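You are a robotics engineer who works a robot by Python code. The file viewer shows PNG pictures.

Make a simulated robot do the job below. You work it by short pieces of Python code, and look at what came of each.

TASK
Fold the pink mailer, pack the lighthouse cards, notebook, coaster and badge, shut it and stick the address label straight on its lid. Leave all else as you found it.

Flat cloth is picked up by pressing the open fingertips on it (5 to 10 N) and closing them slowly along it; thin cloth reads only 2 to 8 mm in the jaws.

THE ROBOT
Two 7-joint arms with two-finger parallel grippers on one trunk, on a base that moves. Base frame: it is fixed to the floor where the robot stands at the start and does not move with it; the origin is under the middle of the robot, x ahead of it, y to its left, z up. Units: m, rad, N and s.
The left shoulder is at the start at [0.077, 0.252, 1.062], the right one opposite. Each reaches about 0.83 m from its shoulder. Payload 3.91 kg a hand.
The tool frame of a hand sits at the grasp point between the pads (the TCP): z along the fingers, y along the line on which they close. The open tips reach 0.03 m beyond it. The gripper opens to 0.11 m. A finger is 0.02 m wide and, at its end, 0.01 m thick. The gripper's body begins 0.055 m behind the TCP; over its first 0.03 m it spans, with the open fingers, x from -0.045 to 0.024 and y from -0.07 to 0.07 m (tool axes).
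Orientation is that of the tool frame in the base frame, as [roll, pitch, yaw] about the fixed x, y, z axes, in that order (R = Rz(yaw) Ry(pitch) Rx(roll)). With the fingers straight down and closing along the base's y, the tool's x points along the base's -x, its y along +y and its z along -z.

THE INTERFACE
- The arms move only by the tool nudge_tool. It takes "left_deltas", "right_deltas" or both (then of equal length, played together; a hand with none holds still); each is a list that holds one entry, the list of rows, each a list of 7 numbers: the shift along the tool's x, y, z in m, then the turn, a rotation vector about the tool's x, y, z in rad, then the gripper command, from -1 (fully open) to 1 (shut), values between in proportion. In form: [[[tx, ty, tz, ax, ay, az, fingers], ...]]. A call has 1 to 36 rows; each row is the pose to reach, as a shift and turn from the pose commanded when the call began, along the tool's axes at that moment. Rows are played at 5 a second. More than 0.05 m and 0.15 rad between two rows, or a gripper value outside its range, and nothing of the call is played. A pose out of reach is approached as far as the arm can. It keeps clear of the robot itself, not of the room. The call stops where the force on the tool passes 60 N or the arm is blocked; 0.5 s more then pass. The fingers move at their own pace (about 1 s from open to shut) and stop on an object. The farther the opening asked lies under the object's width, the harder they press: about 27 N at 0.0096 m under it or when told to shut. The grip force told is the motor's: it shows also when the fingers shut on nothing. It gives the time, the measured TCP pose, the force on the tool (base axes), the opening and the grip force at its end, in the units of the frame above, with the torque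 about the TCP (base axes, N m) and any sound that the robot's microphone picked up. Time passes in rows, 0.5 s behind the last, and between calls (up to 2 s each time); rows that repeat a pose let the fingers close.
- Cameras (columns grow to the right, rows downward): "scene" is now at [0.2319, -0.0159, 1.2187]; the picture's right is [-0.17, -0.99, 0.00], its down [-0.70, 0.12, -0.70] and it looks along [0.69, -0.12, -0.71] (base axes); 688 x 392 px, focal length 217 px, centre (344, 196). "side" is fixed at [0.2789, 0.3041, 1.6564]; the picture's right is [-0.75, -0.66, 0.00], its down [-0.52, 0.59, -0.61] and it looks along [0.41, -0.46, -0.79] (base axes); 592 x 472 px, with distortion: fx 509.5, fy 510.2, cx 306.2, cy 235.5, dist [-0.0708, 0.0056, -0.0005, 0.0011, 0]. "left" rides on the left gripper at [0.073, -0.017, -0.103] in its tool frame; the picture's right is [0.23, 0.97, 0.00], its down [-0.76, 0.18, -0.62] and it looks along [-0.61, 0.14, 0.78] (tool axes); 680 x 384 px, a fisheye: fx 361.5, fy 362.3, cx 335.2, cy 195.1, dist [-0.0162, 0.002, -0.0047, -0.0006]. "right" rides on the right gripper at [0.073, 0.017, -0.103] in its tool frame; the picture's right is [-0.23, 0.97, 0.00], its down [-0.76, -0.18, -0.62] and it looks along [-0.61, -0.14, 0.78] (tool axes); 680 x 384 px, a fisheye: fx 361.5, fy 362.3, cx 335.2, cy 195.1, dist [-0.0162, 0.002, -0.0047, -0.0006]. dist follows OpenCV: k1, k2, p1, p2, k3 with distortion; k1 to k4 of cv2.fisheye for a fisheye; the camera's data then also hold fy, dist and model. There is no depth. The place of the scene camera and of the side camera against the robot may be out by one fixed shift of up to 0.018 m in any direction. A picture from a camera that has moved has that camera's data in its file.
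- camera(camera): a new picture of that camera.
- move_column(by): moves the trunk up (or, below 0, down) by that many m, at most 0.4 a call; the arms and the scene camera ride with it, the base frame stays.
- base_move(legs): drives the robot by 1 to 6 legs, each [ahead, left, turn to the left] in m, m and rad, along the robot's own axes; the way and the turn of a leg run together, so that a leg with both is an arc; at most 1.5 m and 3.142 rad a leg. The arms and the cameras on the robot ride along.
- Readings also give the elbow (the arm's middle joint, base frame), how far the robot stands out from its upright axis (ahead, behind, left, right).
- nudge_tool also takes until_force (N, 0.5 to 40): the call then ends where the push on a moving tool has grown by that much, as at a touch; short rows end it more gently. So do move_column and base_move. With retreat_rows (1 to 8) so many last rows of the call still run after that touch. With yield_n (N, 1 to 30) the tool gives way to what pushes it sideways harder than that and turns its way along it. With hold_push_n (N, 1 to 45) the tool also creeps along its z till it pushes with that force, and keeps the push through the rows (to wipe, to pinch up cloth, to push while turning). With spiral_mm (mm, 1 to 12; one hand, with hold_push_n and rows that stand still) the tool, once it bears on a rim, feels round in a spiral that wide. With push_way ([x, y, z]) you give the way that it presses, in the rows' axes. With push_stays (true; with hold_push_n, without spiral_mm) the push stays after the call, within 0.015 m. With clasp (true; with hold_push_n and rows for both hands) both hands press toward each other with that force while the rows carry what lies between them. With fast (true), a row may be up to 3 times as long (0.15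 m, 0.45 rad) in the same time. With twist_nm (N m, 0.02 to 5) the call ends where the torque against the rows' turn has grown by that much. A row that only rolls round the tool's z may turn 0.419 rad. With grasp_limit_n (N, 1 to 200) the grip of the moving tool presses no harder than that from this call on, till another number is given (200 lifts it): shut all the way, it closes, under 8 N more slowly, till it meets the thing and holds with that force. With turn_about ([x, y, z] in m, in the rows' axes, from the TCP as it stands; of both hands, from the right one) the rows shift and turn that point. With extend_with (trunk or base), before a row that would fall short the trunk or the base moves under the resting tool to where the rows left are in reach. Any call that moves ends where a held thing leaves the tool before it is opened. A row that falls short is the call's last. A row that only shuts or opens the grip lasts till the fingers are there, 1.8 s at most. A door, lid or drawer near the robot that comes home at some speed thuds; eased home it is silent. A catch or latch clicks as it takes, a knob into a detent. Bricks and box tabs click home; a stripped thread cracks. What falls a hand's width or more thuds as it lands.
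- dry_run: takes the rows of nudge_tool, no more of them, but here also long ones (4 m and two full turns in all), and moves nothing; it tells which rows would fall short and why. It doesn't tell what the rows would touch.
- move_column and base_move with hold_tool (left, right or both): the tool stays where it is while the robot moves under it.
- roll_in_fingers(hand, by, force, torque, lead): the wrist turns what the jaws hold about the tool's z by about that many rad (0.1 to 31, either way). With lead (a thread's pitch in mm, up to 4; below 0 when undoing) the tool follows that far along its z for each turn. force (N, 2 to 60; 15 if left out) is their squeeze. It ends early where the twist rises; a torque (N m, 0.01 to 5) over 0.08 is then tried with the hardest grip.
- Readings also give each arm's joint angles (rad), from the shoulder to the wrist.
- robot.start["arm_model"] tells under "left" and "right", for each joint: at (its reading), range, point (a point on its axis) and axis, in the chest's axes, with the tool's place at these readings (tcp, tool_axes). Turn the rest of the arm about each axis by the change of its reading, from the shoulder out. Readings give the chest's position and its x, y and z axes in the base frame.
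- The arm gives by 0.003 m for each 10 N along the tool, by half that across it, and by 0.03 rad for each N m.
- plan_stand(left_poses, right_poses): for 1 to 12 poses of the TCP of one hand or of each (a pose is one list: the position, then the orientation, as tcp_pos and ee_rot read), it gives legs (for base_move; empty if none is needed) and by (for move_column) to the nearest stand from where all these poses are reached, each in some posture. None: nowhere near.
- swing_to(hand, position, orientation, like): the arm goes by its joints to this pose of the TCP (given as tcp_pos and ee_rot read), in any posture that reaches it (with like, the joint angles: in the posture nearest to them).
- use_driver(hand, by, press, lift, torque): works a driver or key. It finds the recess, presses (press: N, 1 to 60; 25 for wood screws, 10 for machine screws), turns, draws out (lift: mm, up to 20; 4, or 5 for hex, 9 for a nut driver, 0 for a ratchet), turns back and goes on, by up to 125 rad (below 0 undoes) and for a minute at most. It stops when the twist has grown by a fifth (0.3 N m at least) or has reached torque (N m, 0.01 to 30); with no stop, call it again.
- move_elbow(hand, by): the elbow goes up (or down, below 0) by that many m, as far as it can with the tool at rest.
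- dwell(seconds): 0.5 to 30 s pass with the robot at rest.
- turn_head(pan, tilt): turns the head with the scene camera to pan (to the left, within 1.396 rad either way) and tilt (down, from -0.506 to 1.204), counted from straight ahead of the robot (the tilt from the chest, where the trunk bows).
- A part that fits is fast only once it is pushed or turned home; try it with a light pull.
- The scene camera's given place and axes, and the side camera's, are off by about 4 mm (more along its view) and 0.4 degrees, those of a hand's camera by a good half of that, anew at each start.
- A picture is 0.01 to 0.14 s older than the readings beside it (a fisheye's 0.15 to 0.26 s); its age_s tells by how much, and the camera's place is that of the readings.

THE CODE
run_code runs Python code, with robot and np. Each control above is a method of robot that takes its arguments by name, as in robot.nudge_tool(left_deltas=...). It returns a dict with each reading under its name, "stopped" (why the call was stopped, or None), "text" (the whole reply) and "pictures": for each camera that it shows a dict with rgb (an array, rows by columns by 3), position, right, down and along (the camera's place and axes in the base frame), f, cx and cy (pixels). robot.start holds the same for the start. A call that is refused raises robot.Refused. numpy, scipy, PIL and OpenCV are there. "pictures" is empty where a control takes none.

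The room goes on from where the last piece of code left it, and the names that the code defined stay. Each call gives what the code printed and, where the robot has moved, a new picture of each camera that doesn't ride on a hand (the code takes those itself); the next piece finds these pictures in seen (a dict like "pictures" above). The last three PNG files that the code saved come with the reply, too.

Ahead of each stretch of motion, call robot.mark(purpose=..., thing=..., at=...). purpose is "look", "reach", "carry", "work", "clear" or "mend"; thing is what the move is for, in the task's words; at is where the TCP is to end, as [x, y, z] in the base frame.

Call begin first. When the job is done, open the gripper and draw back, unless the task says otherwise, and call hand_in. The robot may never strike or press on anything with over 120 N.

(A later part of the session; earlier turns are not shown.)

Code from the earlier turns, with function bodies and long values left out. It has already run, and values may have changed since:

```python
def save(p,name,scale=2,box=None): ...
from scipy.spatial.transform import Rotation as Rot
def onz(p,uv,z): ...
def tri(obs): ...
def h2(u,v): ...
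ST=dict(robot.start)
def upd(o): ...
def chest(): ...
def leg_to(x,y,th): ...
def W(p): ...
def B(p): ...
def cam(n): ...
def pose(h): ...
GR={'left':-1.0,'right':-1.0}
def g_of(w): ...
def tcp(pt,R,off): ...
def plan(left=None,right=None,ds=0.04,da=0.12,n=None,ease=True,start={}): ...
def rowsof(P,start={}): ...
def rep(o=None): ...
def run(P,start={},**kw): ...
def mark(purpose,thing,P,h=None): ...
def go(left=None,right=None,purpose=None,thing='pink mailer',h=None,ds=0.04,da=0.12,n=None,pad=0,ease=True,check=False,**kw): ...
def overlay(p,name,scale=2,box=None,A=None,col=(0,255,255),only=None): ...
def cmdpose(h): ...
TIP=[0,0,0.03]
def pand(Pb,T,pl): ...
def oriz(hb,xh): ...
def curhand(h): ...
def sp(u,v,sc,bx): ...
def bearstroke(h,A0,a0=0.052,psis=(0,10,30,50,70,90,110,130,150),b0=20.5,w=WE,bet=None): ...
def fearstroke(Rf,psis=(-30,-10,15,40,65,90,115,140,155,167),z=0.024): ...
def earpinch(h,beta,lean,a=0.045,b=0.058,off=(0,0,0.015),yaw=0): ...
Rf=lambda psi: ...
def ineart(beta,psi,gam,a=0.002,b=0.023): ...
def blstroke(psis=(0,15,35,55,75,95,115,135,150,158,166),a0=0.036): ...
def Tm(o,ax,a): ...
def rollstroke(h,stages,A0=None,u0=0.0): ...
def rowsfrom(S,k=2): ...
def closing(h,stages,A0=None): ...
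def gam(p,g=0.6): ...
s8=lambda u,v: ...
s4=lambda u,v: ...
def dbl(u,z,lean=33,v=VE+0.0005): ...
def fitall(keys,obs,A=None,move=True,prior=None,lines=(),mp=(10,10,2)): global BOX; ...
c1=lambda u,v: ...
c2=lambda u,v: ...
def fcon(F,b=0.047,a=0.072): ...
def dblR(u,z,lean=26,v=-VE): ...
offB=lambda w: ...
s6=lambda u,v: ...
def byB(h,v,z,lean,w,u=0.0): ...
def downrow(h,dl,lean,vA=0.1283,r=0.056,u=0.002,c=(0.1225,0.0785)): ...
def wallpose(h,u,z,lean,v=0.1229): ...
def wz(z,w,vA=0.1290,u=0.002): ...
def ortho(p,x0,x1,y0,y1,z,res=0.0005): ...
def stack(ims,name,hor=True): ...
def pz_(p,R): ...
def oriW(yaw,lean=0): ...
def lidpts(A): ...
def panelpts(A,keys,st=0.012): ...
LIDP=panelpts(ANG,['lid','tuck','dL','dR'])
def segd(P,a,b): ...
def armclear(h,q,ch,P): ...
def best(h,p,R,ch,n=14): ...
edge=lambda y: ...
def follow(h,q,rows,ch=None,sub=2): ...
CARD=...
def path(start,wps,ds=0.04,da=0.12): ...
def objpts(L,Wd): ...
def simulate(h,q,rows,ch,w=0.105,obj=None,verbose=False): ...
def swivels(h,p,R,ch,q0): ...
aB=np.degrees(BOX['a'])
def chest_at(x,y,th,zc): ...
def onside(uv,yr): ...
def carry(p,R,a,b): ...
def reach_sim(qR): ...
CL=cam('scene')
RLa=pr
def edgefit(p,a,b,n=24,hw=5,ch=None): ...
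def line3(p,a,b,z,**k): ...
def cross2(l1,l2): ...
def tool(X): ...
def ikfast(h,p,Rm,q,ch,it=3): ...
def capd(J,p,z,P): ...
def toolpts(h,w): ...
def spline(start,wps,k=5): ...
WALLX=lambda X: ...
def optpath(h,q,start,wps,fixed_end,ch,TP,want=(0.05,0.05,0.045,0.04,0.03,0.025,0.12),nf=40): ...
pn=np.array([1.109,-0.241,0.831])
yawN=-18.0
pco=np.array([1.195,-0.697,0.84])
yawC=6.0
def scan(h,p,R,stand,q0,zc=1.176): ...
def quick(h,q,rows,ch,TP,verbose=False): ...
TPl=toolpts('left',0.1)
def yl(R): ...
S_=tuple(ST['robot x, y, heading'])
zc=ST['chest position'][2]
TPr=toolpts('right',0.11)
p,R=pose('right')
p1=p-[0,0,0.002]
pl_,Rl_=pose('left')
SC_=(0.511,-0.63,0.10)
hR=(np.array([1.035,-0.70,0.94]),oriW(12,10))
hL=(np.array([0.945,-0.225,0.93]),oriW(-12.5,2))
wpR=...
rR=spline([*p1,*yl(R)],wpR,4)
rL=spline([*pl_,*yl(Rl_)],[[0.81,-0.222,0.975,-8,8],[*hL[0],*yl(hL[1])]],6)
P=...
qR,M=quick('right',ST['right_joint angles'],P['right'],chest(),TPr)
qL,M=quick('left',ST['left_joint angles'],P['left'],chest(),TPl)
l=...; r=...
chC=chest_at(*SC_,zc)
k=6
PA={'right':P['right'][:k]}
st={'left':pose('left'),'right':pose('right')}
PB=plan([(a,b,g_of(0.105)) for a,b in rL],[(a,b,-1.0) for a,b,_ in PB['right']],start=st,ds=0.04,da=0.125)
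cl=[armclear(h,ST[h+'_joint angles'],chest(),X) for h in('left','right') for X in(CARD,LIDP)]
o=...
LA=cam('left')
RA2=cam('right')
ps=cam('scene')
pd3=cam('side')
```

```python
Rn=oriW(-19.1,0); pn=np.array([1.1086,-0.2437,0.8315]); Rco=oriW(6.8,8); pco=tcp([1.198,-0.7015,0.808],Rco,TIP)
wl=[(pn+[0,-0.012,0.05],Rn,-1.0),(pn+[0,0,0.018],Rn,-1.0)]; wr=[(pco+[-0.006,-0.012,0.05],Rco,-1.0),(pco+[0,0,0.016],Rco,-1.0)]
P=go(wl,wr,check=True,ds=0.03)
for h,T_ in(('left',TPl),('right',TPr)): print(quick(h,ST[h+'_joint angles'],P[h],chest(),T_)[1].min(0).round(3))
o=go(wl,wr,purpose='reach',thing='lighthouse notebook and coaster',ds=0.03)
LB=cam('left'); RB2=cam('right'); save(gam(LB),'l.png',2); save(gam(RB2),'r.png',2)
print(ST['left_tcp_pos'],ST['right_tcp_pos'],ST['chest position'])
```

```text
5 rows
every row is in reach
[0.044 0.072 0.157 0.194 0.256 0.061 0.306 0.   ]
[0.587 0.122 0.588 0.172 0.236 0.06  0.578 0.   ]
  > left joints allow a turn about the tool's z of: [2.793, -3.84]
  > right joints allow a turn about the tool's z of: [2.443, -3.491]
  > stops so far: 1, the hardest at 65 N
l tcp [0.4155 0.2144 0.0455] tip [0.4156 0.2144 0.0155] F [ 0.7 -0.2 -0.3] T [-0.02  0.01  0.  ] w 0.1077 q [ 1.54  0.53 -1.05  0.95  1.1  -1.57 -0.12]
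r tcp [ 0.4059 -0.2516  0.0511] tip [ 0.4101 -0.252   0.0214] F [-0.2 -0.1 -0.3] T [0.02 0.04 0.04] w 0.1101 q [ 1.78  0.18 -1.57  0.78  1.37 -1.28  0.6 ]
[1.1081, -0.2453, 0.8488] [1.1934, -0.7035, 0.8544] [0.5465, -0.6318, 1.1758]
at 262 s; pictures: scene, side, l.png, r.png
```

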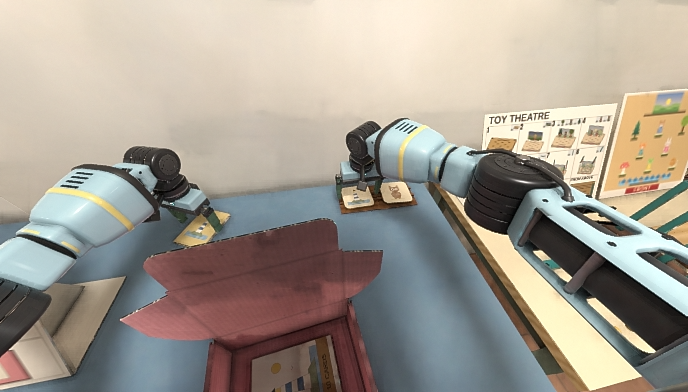

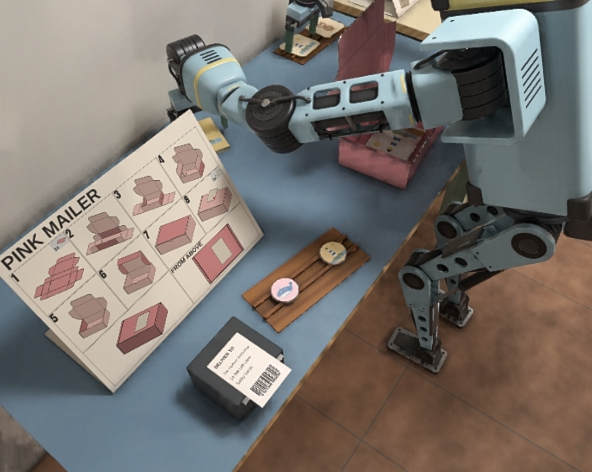

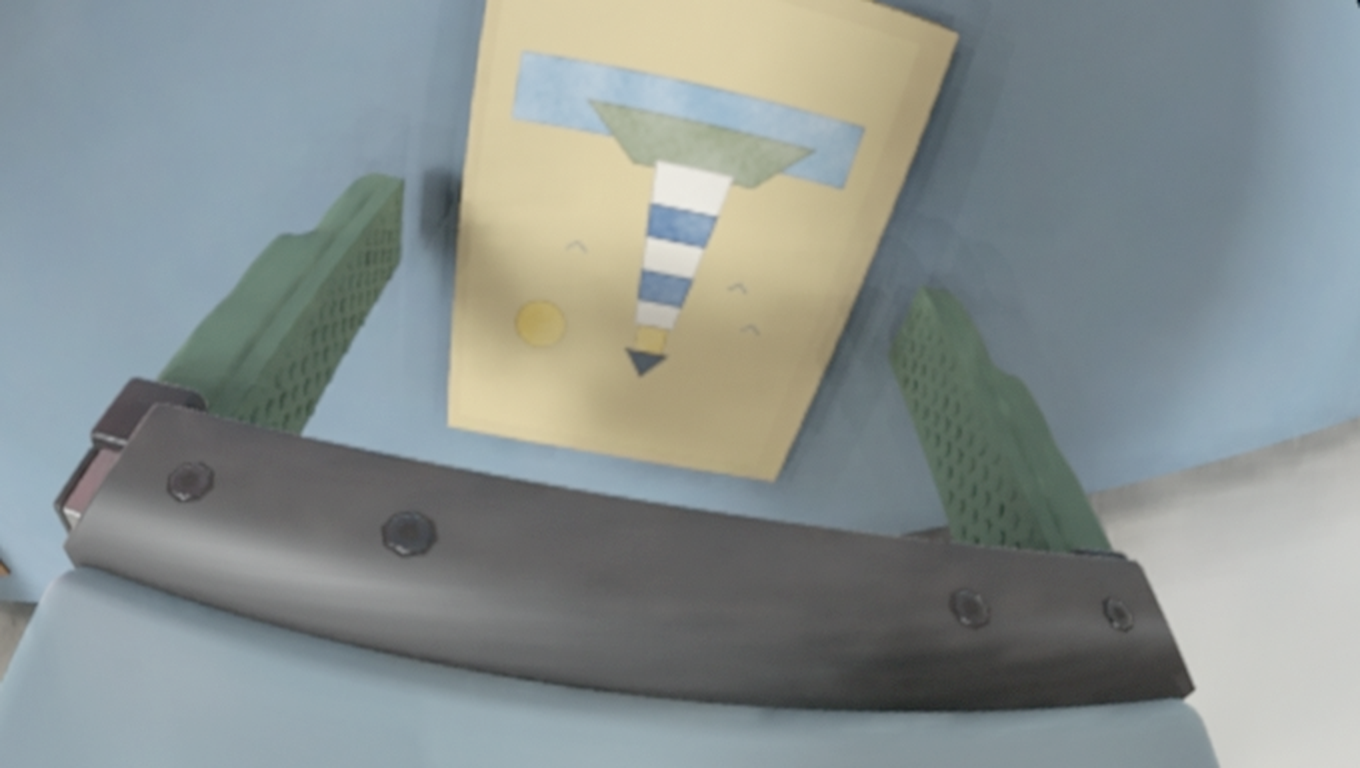

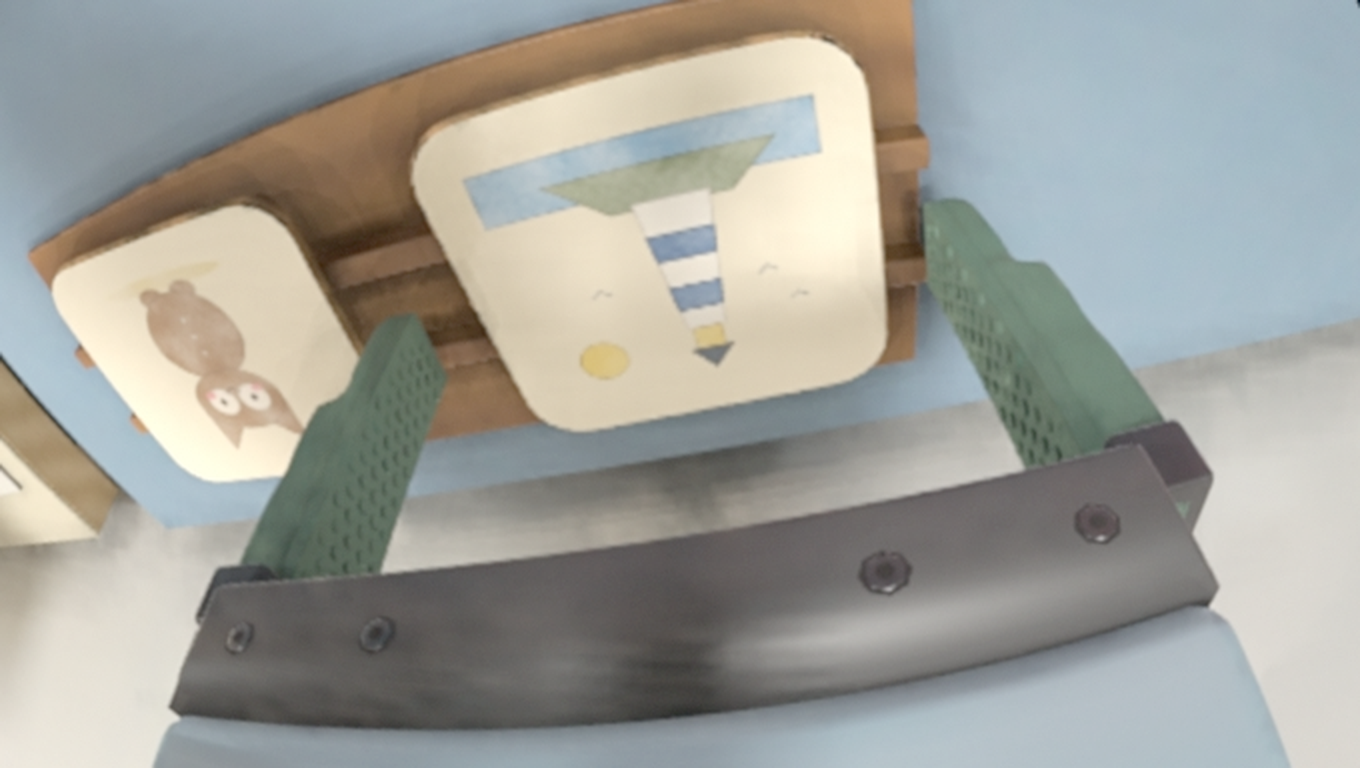

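```python
def toolof(h,X): p,R=pose(h); return R.inv().apply(np.atleast_2d(X)-p)
for z in (0.809,0.812):
    X=np.vstack([onz(LB,h2(*uv),z) for uv in [(448,426),(773,481),(958,35),(462,200),(880,240)]]); print(z,toolof('left',X)[:,:2].round(4).tolist(),X[:2,:2].round(4).tolist())
print('sun',tri([(RB2,h2(604,361)),(RA2,h2(891,251))]),'rail',tri([(RB2,h2(928,140)),(RA2,h2(1086,124))]),'tray',tri([(RB2,h2(913,358)),(RA2,h2(1056,259))]))
tipc=pose('right')[0]+pose('right')[1].apply(TIP); Q=Rot.from_euler('z',6.8,degrees=True)
for z in (0.808,0.811,0.814):
    f=lambda uv:Q.inv().apply(onz(RB2,h2(*uv),z)[0]-tipc)[:2].round(4).tolist()
    print(z,'edges',f((470,285)),f((883,220)),'near/far',f((620,70)),f((720,405)),'rail inner',f((400,272)),f((900,169)),f((465,341)),f((905,259)))
```

```text
0.809 [[-0.0634, -0.0436], [-0.0631, 0.0475], [0.0636, 0.0476], [0.0028, -0.0439], [0.0141, 0.0478]] [[1.1539, -0.3072], [1.1835, -0.2211]]
0.812 [[-0.0605, -0.043], [-0.0603, 0.0462], [0.0637, 0.0463], [0.0042, -0.0433], [0.0153, 0.0465]] [[1.1514, -0.3057], [1.1804, -0.2214]]
sun (array([ 1.2264, -0.7197,  0.8121]), [0.0003, 0.0003]) rail (array([ 1.1778, -0.6372,  0.8007]), [0.0001, 0.0001]) tray (array([ 1.2485, -0.6337,  0.7992]), [0.0012, 0.0012])
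0.808 edges [-0.0025, -0.0455] [0.0036, 0.0537] near/far [-0.0449, 0.0042] [0.0555, 0.0052] rail inner [-0.0114, -0.0609] [-0.0095, 0.0585] [0.0141, -0.0543] [0.0162, 0.0588]
0.811 edges [-0.0045, -0.044] [0.0014, 0.053] near/far [-0.046, 0.0046] [0.0523, 0.0055] rail inner [-0.0132, -0.0591] [-0.0113, 0.0577] [0.0117, -0.0527] [0.0138, 0.058]
0.814 edges [-0.0065, -0.0426] [-0.0007, 0.0523] near/far [-0.0471, 0.005] [0.049, 0.0059] rail inner [-0.015, -0.0573] [-0.0132, 0.0568] [0.0094, -0.051] [0.0114, 0.0572]
at 262 s; pictures: none, as the robot has not moved
```

```python
pl_,Rl_=pose('left'); pr_,Rr_=pose('right')
gl=pl_+Rl_.apply([0,0.0017,0]); gl[2]=0.8312
gr=pr_+Q.apply([0.0022,0.0047,0]); gr[2]=pr_[2]-(tipc[2]-0.8062)
def down(p0,p1,R,gs): return [(np.r_[p1[:2],p0[2]+(p1[2]-p0[2])*f],R,g) for f,g in zip((0.3,0.7,0.95,1,1),gs)]
P={'left':down(pl_,gl,Rl_,(-1,-1,g_of(0.104),1.0,1.0)),'right':down(pr_,gr,Rr_,(-1,-1,-1,1.0,1.0))}
mark('reach','lighthouse notebook and coaster',P,'left'); o=run(P,{'left':(pl_,Rl_),'right':(pr_,Rr_)})
print(o['left_gripper_force'],o['right_gripper_force'],ST['left_tcp_pos'],ST['right_tcp_pos'])
LC=cam('left'); RC2=cam('right'); save(gam(LC),'l.png',2); save(gam(RC2),'r.png',2)
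```

```text
> left joints allow a turn about the tool's z of: [2.793, -3.316]
  > right joints allow a turn about the tool's z of: [2.443, -3.491]
  > stops so far: 1, the hardest at 65 N
l tcp [0.416  0.2188 0.0304] tip [0.4161 0.2187 0.0004] F [-1.4  0.2  1.9] T [ 0.02  0.03 -0.02] w 0.0895 q [ 1.53  0.52 -1.05  0.9   1.09 -1.53 -0.14]
r tcp [ 0.4093 -0.2457  0.0357] tip [ 0.4135 -0.2464  0.006 ] F [-1.4 -0.4  7.3] T [-0.32  0.03 -0.06] w 0.0939 q [ 1.75  0.13 -1.57  0.68  1.36 -1.26  0.57]
26.8 26.8 [1.1077, -0.2409, 0.8337] [1.1955, -0.697, 0.839]
at 264 s; pictures: scene, side, l.png, r.png
```

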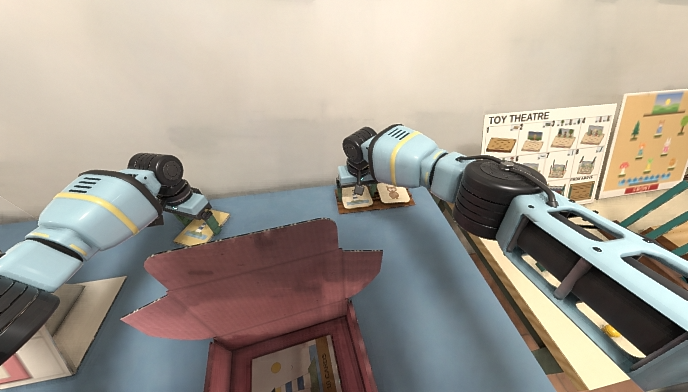

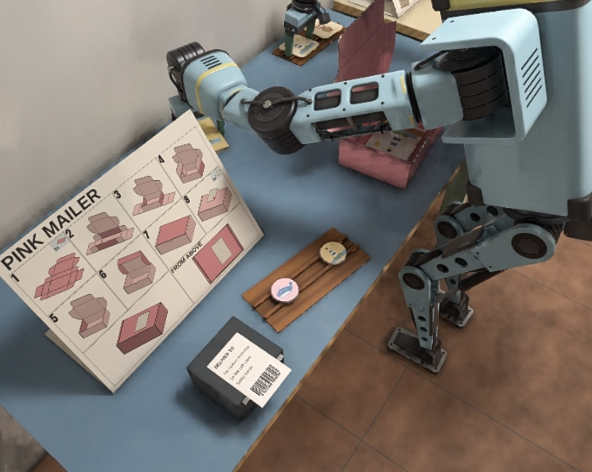

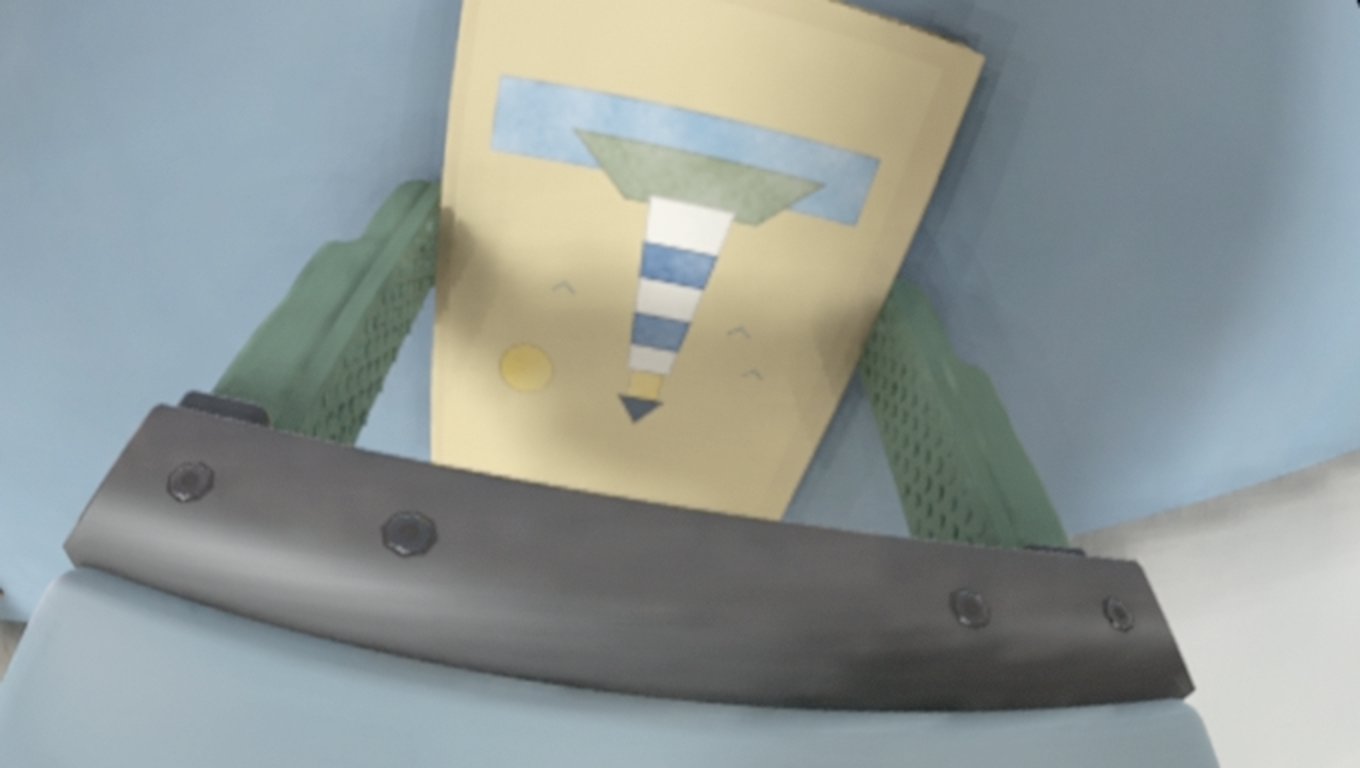

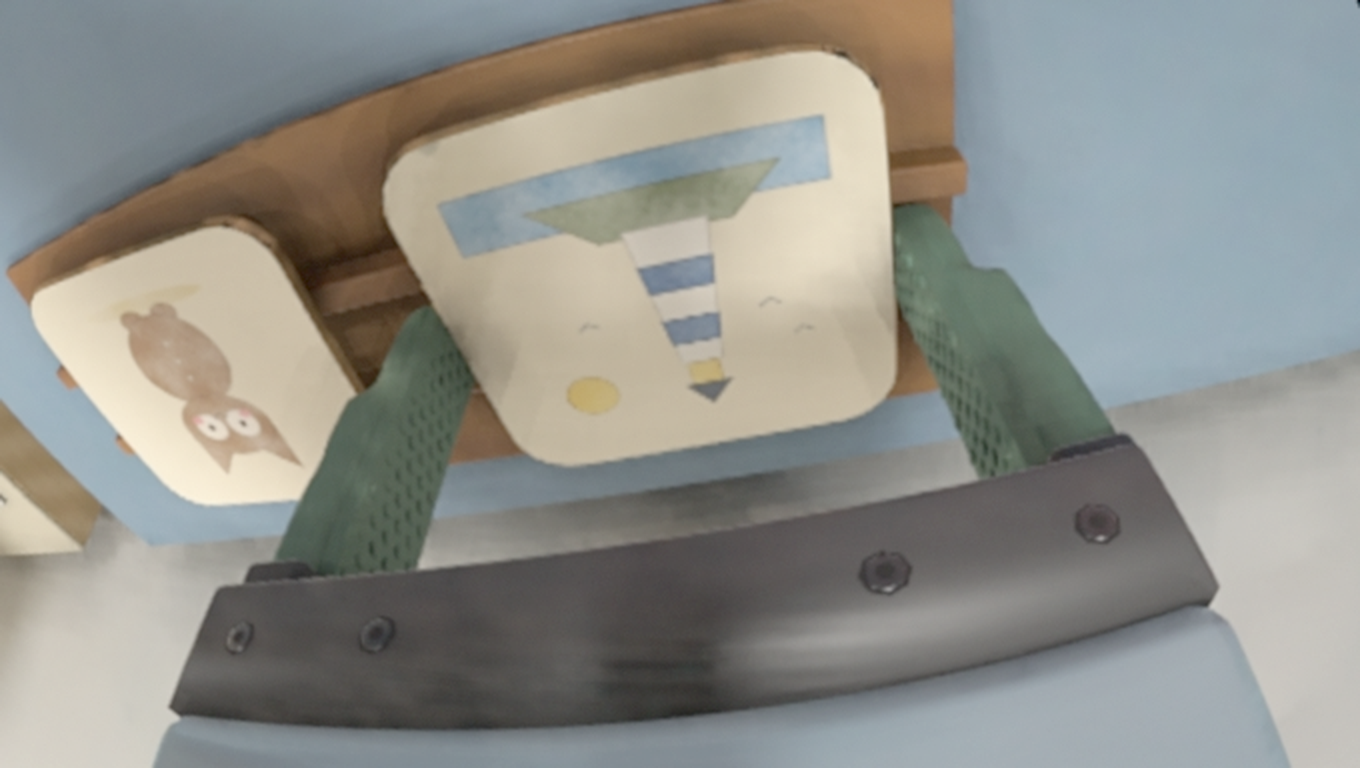

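```python
pl_,Rl_=pose('left'); pr_,Rr_=pose('right'); S_=tuple(ST['robot x, y, heading'])
SW=(0.385,-0.592,0.2)
hR2=carry([1.02,-0.74,0.94],oriW(13,8),SW,S_); hL2=carry([0.95,-0.225,0.93],oriW(-13,1),SW,S_); print(hR2[0],hL2[0])
wl=[(pl_+[0,0,0.02],Rl_,1.0),(pl_+[0,-0.03,0.07],Rl_,1.0),(*hL2,1.0)]; wr=[(pr_+[0,0,0.02],Rr_,1.0),(pr_+[-0.02,-0.04,0.07],Rr_,1.0),(*hR2,1.0)]
TPn=np.vstack([toolpts('left',0.09),objpts(0.125,0.09)]); TPo=np.vstack([toolpts('right',0.094),objpts(0.095,0.094)])
P=go(wl,wr,check=True,ds=0.035)
qL,M=quick('left',ST['left_joint angles'],P['left'],chest(),TPn); print(M.min(0).round(3)); qR,M=quick('right',ST['right_joint angles'],P['right'],chest(),TPo); print(M.min(0).round(3))
o=go(wl,wr,purpose='carry',thing='lighthouse notebook and coaster',ds=0.035)
LD=cam('left'); RD2=cam('right'); save(gam(LD),'l.png',1.5); save(gam(RD2),'r.png',1.5)
for f in np.linspace(0,1,4):
    s=tuple(np.array(S_)+(np.array(SW)-S_)*f); ch=chest_at(*s,zc); r=carry(*pose('right'),S_,s); l=carry(*pose('left'),S_,s)
    print(round(f,2),r[0].round(2),quick('right',ST['right_joint angles'],[r],ch,TPo)[1][0,:7].round(3),l[0].round(2),quick('left',ST['left_joint angles'],[l],ch,TPn)[1][0,:7].round(3))
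```

```text
[ 1.1289 -0.8495  0.94  ] [ 1.1117 -0.33    0.93  ]
7 rows
every row is in reach
[0.042 0.064 0.155 0.195 0.24  0.05  0.268 0.   ]
[0.581 0.118 0.584 0.172 0.237 0.04  0.56  0.   ]
  > left joints allow a turn about the tool's z of: [3.142, -3.142]
  > right joints allow a turn about the tool's z of: [2.269, -3.665]
  > stops so far: 1, the hardest at 65 N
l tcp [0.401  0.1292 0.1253] tip [0.4013 0.1291 0.0953] F [ 0.5 -0.5 -0.1] T [-0.02  0.01 -0.01] w 0.0895 q [ 1.64  0.46 -1.04  1.13  1.12 -1.74  0.12]
r tcp [ 0.3126 -0.3824  0.1356] tip [ 0.3167 -0.3824  0.1059] F [ 0.7  0.1 -0.5] T [0.01 0.03 0.01] w 0.0939 q [ 1.91  0.76 -1.57  1.47  1.44 -1.4   0.7 ]
0.0 [ 1.13 -0.85  0.94] [0.711 0.231 0.702 0.186 0.281 0.124 0.604] [ 1.11 -0.33  0.93] [0.082 0.062 0.206 0.194 0.239 0.057 0.262]
0.33 [ 1.09 -0.81  0.94] [0.669 0.183 0.659 0.137 0.231 0.154 0.604] [ 1.06 -0.3   0.93] [0.076 0.079 0.157 0.151 0.199 0.106 0.262]
0.67 [ 1.06 -0.78  0.94] [0.627 0.135 0.617 0.089 0.181 0.185 0.604] [ 1.   -0.26  0.93] [0.067 0.092 0.109 0.115 0.172 0.157 0.262]
1.0 [ 1.02 -0.74  0.94] [0.586 0.088 0.574 0.041 0.131 0.216 0.604] [ 0.95 -0.23  0.93] [0.062 0.109 0.055 0.106 0.164 0.208 0.262]
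at 266 s; pictures: scene, side, l.png, r.png
```

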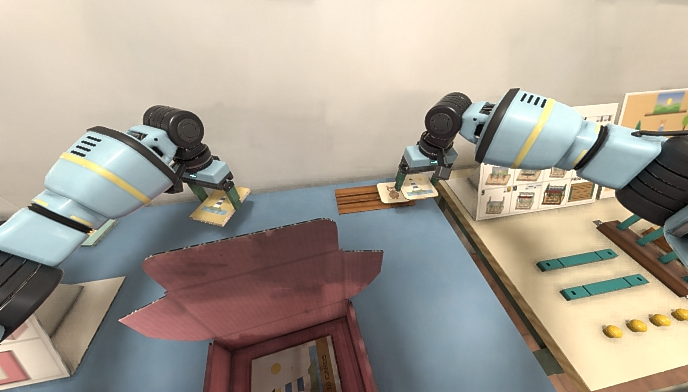

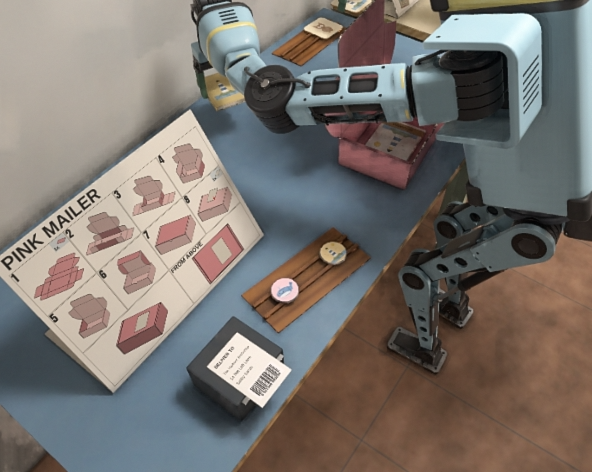

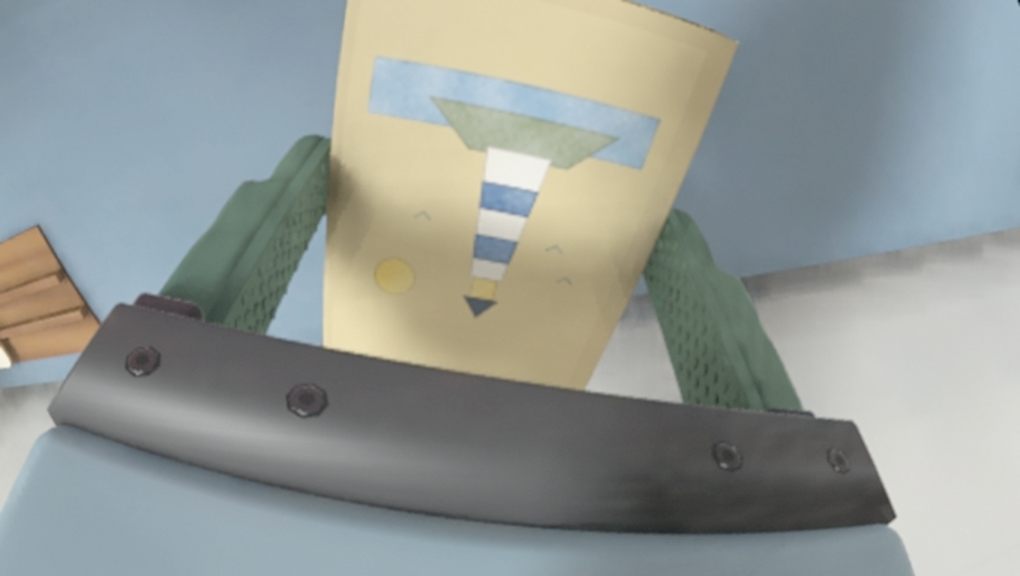

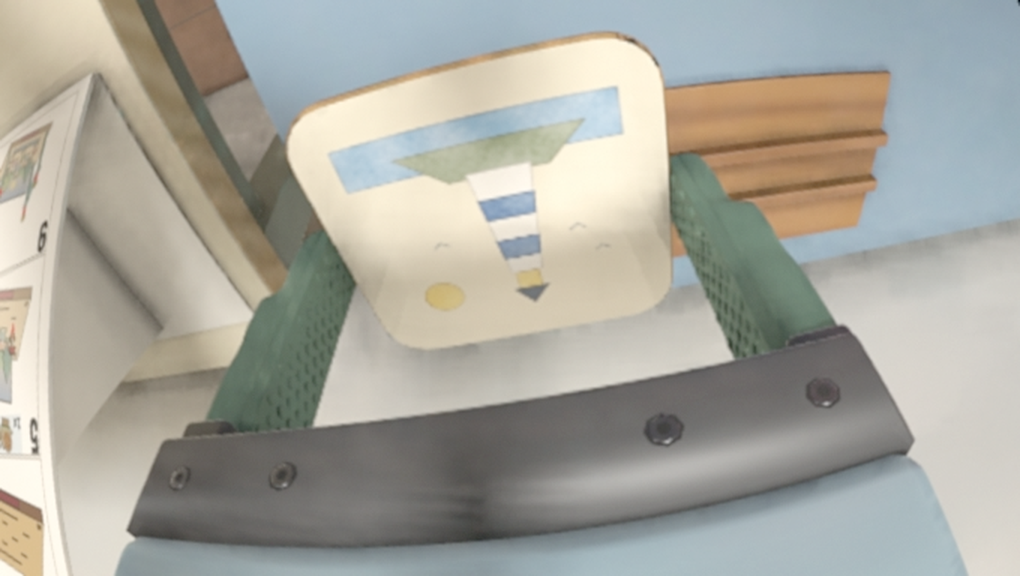

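```python
robot.mark(purpose='carry',thing='lighthouse notebook and coaster',at=[float(x) for x in W([0,0,0.043])])
o=upd(robot.base_move(legs=[leg_to(*SW)])); rep(o); print(ST['robot x, y, heading'])
ps=cam('scene'); overlay(gam(ps),'s.png',4,(200,150,500,390))
pl_,Rl_=pose('left'); pr_,Rr_=pose('right'); pb2=W([0.001,-0.001,0.046])
rL=spline([*pl_,*yl(Rl_)],[[0.83,-0.228,0.955,-20,0],[0.715,-0.27,0.965,-45,0],[0.71,-0.42,0.965,-70,0],[*(pb2+[-0.004,0.012,0.095]),aB-90,0],[*(pb2+[0,0,0.05]),aB-90,0],[*pb2,aB-90,0]],4)
rR=spline([*pr_,*yl(Rr_)],[[0.94,-0.815,0.96,22,8],[0.83,-0.83,0.97,40,8]],6)
st={'left':(pl_,Rl_),'right':(pr_,Rr_)}
P=plan([(a,b,1.0) for a,b in rL],[(a,b,1.0) for a,b in rR],start=st,ds=0.036,da=0.125)
qL,M=quick('left',ST['left_joint angles'],P['left'],chest(),TPn); print(len(M),M.min(0).round(3),M[:,3].round(3)); qR,M=quick('right',ST['right_joint angles'],P['right'],chest(),TPo); print(M.min(0).round(3))
```

```text
> stops so far: 1, the hardest at 65 N
l tcp [0.2632 0.265  0.1252] tip [0.2636 0.2648 0.0952] F [ 0.6 -0.  -0.7] T [-0.    0.03  0.  ] w 0.0895 q [ 1.64  0.46 -1.03  1.14  1.12 -1.74  0.12]
r tcp [ 0.2298 -0.2552  0.1343] tip [ 0.2339 -0.2549  0.1046] F [ 0.1 -0.6 -0.2] T [0.   0.02 0.01] w 0.0939 q [ 1.91  0.76 -1.57  1.47  1.44 -1.4   0.7 ]
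[0.3787, -0.5922, 0.202]
18 [0.062 0.044 0.046 0.015 0.025 0.234 0.011 0.   ] [0.1   0.083 0.065 0.053 0.048 0.032 0.048 0.042 0.015 0.027 0.04  0.047 0.045 0.039 0.034 0.03  0.026 0.026]
[0.594 0.087 0.582 0.047 0.13  0.22  0.233 0.   ]
at 268 s; pictures: scene, side, s.png
```

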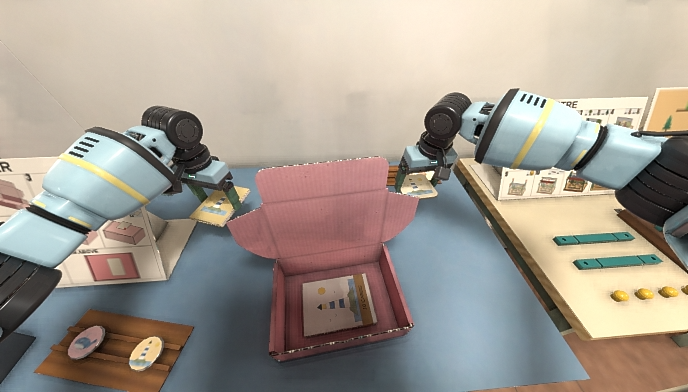

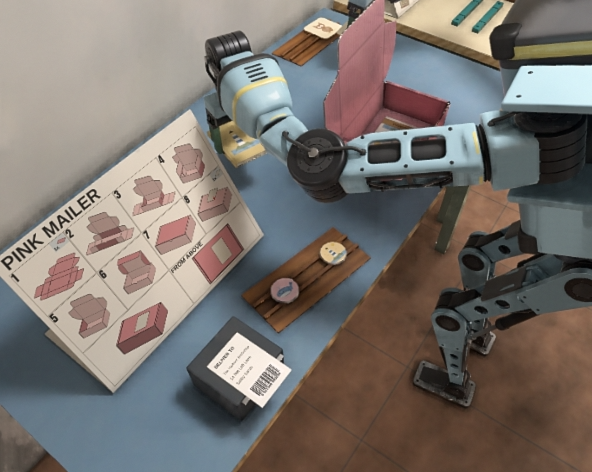

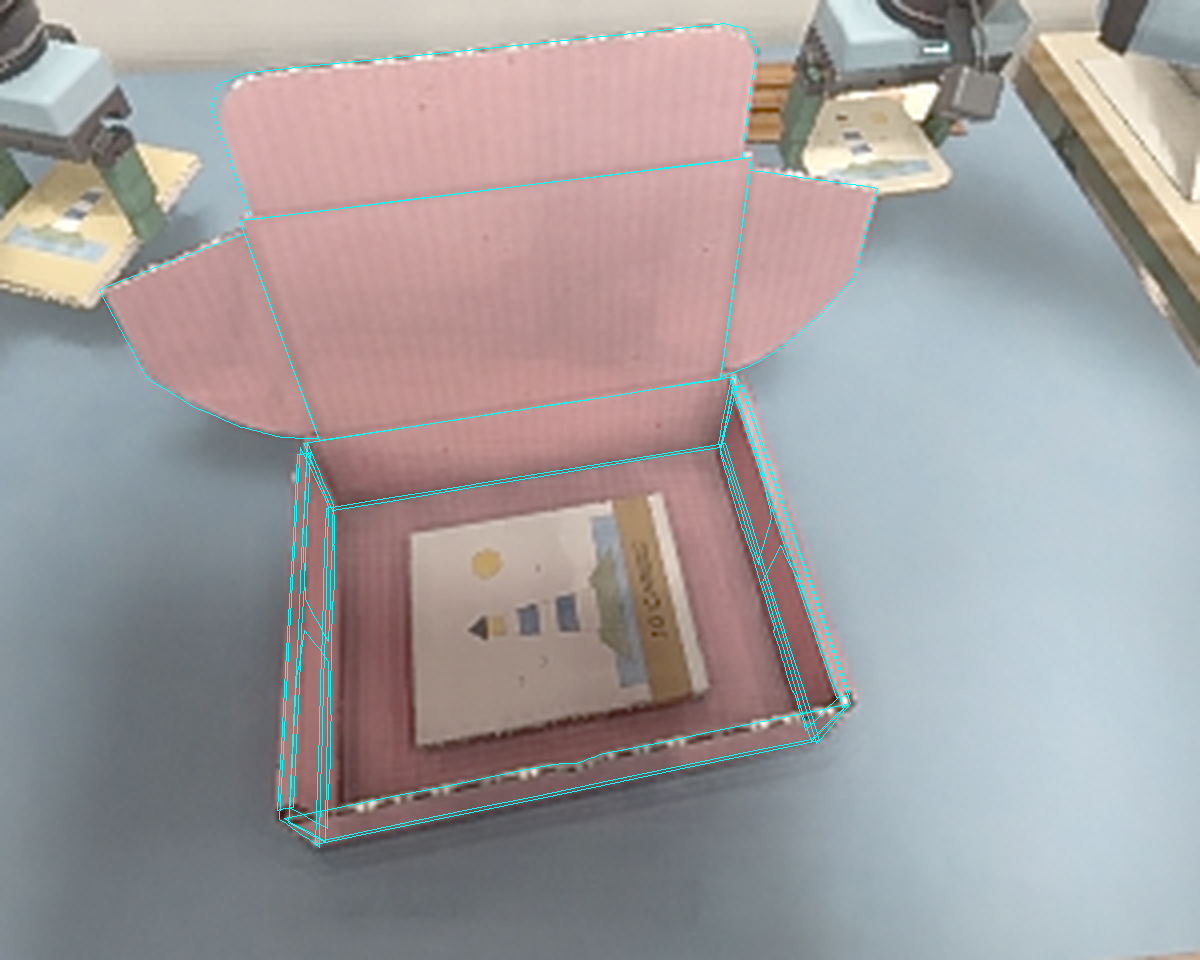

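```python
rL=spline([*pl_,*yl(Rl_)],[[0.82,-0.222,0.935,-18,0],[0.71,-0.245,0.94,-38,0],[0.685,-0.33,0.942,-58,0],[0.712,-0.45,0.942,-74,0],[*(pb2+[-0.004,0.012,0.085]),aB-90,0],[*(pb2+[0,0,0.04]),aB-90,0],[*pb2,aB-90,0]],4)
P=plan([(a,b,1.0) for a,b in rL],[(a,b,1.0) for a,b in rR],start=st,ds=0.036,da=0.125)
qL,M=quick('left',ST['left_joint angles'],P['left'],chest(),TPn); print(len(M),M.min(0).round(3),M[:,3].round(3),M[:,6].round(2))
d=robot.dry_run(**rowsof(P,st))['text']; print(d)
if 'every row' in d and M[:,3].min()>0.024 and M[:,:2].min()>0.035 and M[:,2].min()>0.03:
    mark('carry','lighthouse notebook',P,'left'); o=run(P,st)
    pl=cam('left'); save(gam(pl),'l.png',2)
```

```text
19 [0.059 0.044 0.043 0.026 0.025 0.234 0.039 0.   ] [0.101 0.086 0.07  0.061 0.054 0.053 0.062 0.074 0.061 0.043 0.049 0.051 0.049 0.045 0.039 0.034 0.03  0.027 0.026] [0.23 0.2  0.18 0.17 0.17 0.18 0.19 0.19 0.16 0.11 0.07 0.05 0.04 0.04 0.05 0.08 0.13 0.18 0.23]
every row is in reach
  > left joints allow a turn about the tool's z of: [3.142, -3.142]
  > right joints allow a turn about the tool's z of: [2.443, -3.316]
  > stops so far: 1, the hardest at 65 N
l tcp [ 0.0019 -0.0014  0.0461] tip [ 0.0019 -0.0014  0.0161] F [ 0.2 -0.2 -1.4] T [ 0.01  0.01 -0.01] w 0.0895 q [ 1.6   0.18 -1.58  1.84  1.19 -1.59  0.08]
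r tcp [ 0.0215 -0.3013  0.1679] tip [ 0.0253 -0.2995  0.1382] F [0.2 0.3 0.3] T [-0.    0.03 -0.03] w 0.0939 q [ 1.91  1.33 -1.52  2.28  1.48 -1.44  0.46]
at 273 s; pictures: scene, side, l.png
```

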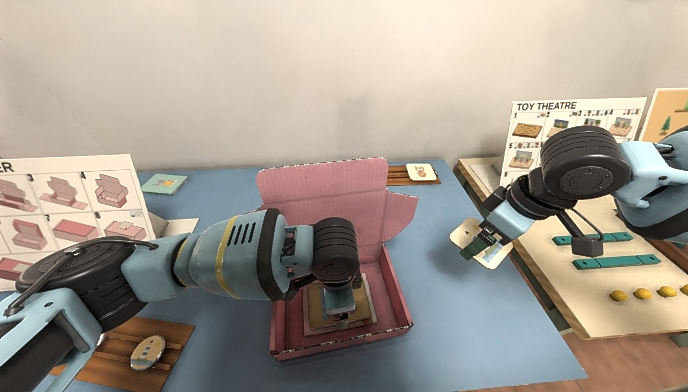

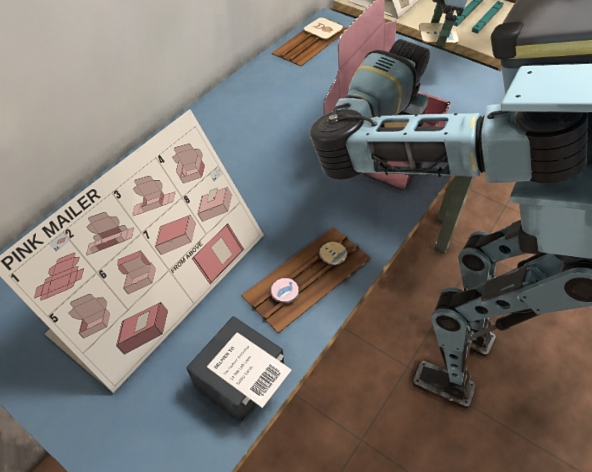

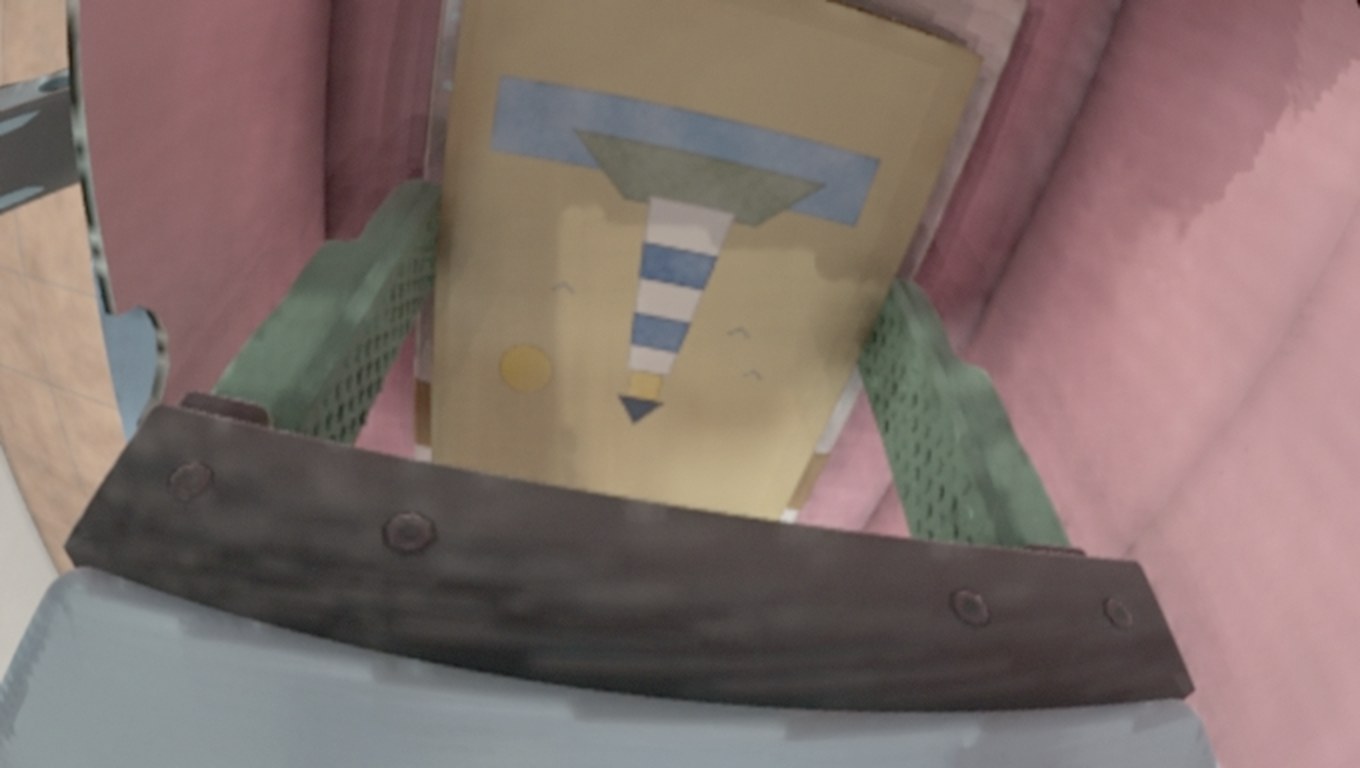

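```python
pl_,Rl_=pose('left')
o=go(left=[(pl_-[0,0,0.010],Rl_,1.0)],purpose='carry',thing='lighthouse notebook',n=3,ease=False,until_force=3)
pl_,Rl_=pose('left'); zN=B(pl_)[2]-0.03
P={'left':[(pl_+[0,0,0.0005],Rl_,g_of(0.101)),(pl_+[0,0,0.012],Rl_,g_of(0.101)),(pl_+[0,0,0.045],Rl_,g_of(0.101)),(pl_+[-0.003,0.01,0.08],Rl_,g_of(0.095))]}
mark('clear','lighthouse notebook',P,'left'); o=run(P,{'left':(pl_,Rl_)})
pl=cam('left'); save(gam(pl),'l.png',1.5)
stack([ortho(p_,0.56,0.72,-0.26,-0.10,0.8135,0.0004) for p_ in (CL,pd3,ps)],'a.png')
```

```text
STOPPED: stopped in row 2 (left hand): the force on the tool changed by as much as was asked; the commanded pose now lies on the row's line, as far along as the tool got
  > left joints allow a turn about the tool's z of: [3.142, -3.142]
  > stops so far: 1, the hardest at 65 N
  > stopped in row 2 (left hand): the force on the tool changed by as much as was asked; the commanded pose now lies on the row's line, as far along as the tool got
l tcp [ 0.0009 -0.0012  0.0451] tip [ 0.0009 -0.0013  0.0151] F [ 0.5 -0.3  0.1] T [-0.03 -0.03 -0.01] w 0.0895 q [ 1.6   0.19 -1.58  1.84  1.18 -1.59  0.08]
r tcp [ 0.0214 -0.3013  0.1679] tip [ 0.0252 -0.2994  0.1382] F [0.4 0.3 0.1] T [-0.01  0.01  0.01] w 0.0939 q [ 1.91  1.33 -1.52  2.28  1.48 -1.44  0.46]
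  > left joints allow a turn about the tool's z of: [3.142, -2.967]
  > stops so far: 1, the hardest at 65 N
l tcp [0.0002 0.0105 0.1273] tip [0.0002 0.0104 0.0973] F [-0.1  1.3 -0.2] T [ 0.01 -0.01  0.  ] w 0.0957 q [ 1.7   0.21 -1.45  1.94  1.33 -1.72  0.13]
r tcp [ 0.0215 -0.3015  0.1677] tip [ 0.0252 -0.2996  0.138 ] F [0. 0. 0.] T [ 0.02  0.02 -0.01] w 0.0939 q [ 1.91  1.33 -1.52  2.28  1.48 -1.44  0.46]
at 276 s; pictures: scene, side, l.png, a.png
```

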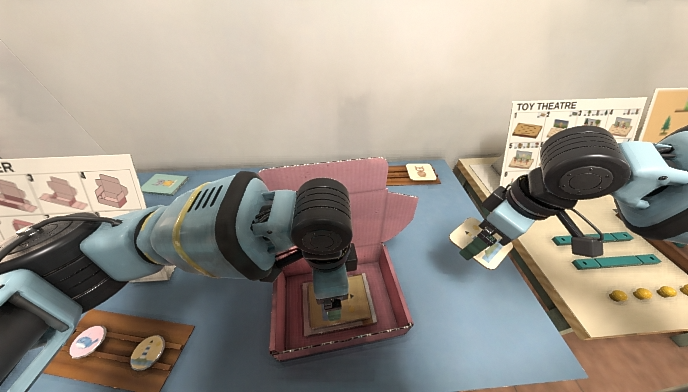

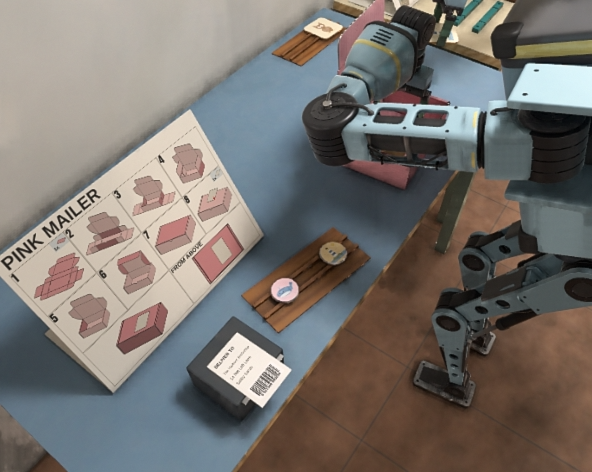

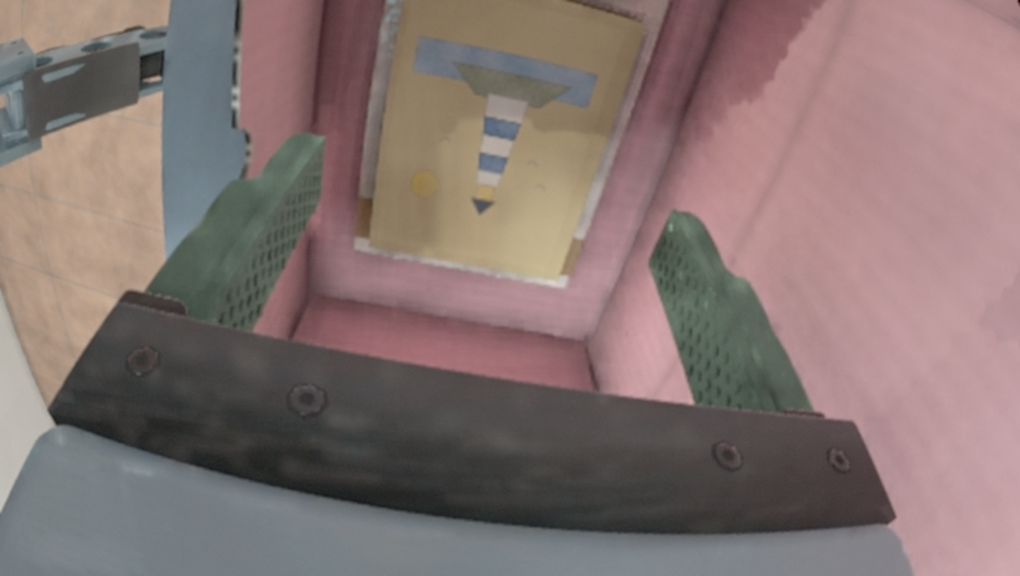

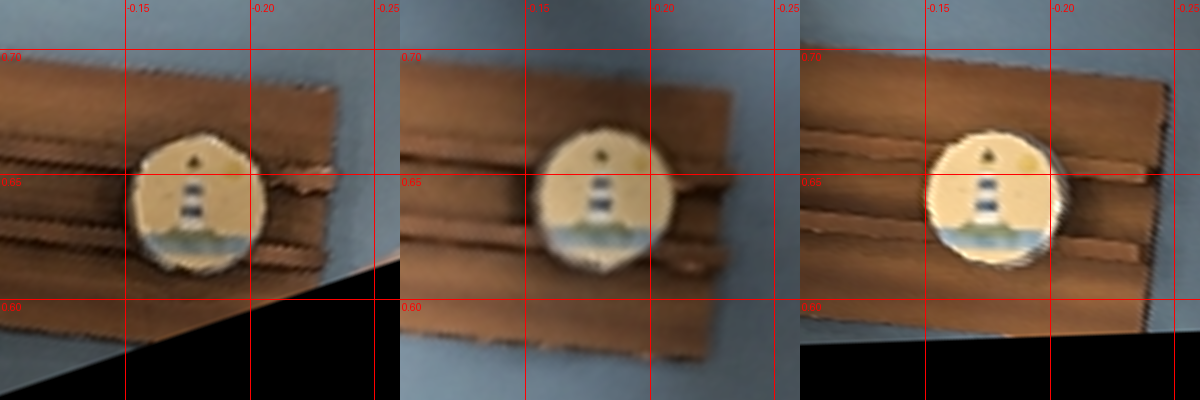

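```python
pl_,Rl_=pose('left'); pr_,Rr_=pose('right'); st={'left':(pl_,Rl_),'right':(pr_,Rr_)}
pba=np.array([0.640,-0.180,0.837]); Rba=oriW(-95.5,0)
Rp=oriW(aB+90,8); pb3=tcp(W([0.001,-0.001,0.031]),Rp,TIP)
rL=spline([*pl_,*yl(Rl_)],[[0.705,-0.43,0.94,-82,0],[0.67,-0.30,0.925,-90,0],[*(pba+[0,-0.012,0.05]),-95.5,0],[*(pba+[0,0,0.018]),-95.5,0]],4)
rR=spline([*pr_,*yl(Rr_)],[[0.775,-0.785,0.968,62,8],[0.745,-0.66,0.96,88,8],[*(pb3+[-0.003,-0.012,0.075]),aB+90,8],[*(pb3+[0,0,0.035]),aB+90,8],[*pb3,aB+90,8]],4)
P=plan([(a,b,g_of(0.078)) for a,b in rL],[(a,b,1.0) for a,b in rR],start=st,ds=0.033,da=0.12)
qL,M=quick('left',ST['left_joint angles'],P['left'],chest(),TPl); print(len(M),M.min(0).round(3)); qR,M2=quick('right',ST['right_joint angles'],P['right'],chest(),TPo); print(M2.min(0).round(3))
print(min(np.linalg.norm(a[0]-b[0]) for a,b in zip(P['left'],P['right'])))
d=robot.dry_run(**rowsof(P,st))['text']; print(d)
if 'every row' in d and min(M[:,3].min(),M2[:,3].min())>0.018:
    mark('carry','lighthouse coaster',P,'right'); o=run(P,st)
    pl=cam('left'); save(gam(pl),'l.png',2); pr=cam('right'); save(gam(pr),'r.png',1.5)
```

```text
13 [0.166 0.05  0.101 0.033 0.031 0.464 0.116 0.   ]
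[0.403 0.044 0.358 0.024 0.023 0.419 0.056 0.   ]
0.3262943275659541
every row is in reach
  > left joints allow a turn about the tool's z of: [2.094, -3.84]
  > right joints allow a turn about the tool's z of: [3.316, -3.142]
  > stops so far: 1, the hardest at 65 N
l tcp [-0.0276  0.3714  0.0478] tip [-0.0276  0.3715  0.0178] F [ 0.4 -0.3 -0.3] T [ 0.01 -0.01 -0.01] w 0.0785 q [ 1.46  1.37 -1.45  2.28  1.22 -1.34 -0.93]
r tcp [ 0.0005 -0.0043  0.0611] tip [ 0.0004 -0.      0.0314] F [0.8 0.1 0.2] T [ 0.    0.02 -0.01] w 0.0939 q [ 1.75  0.42 -1.69  2.04  1.27 -1.33  0.08]
at 279 s; pictures: scene, side, l.png, r.png
```

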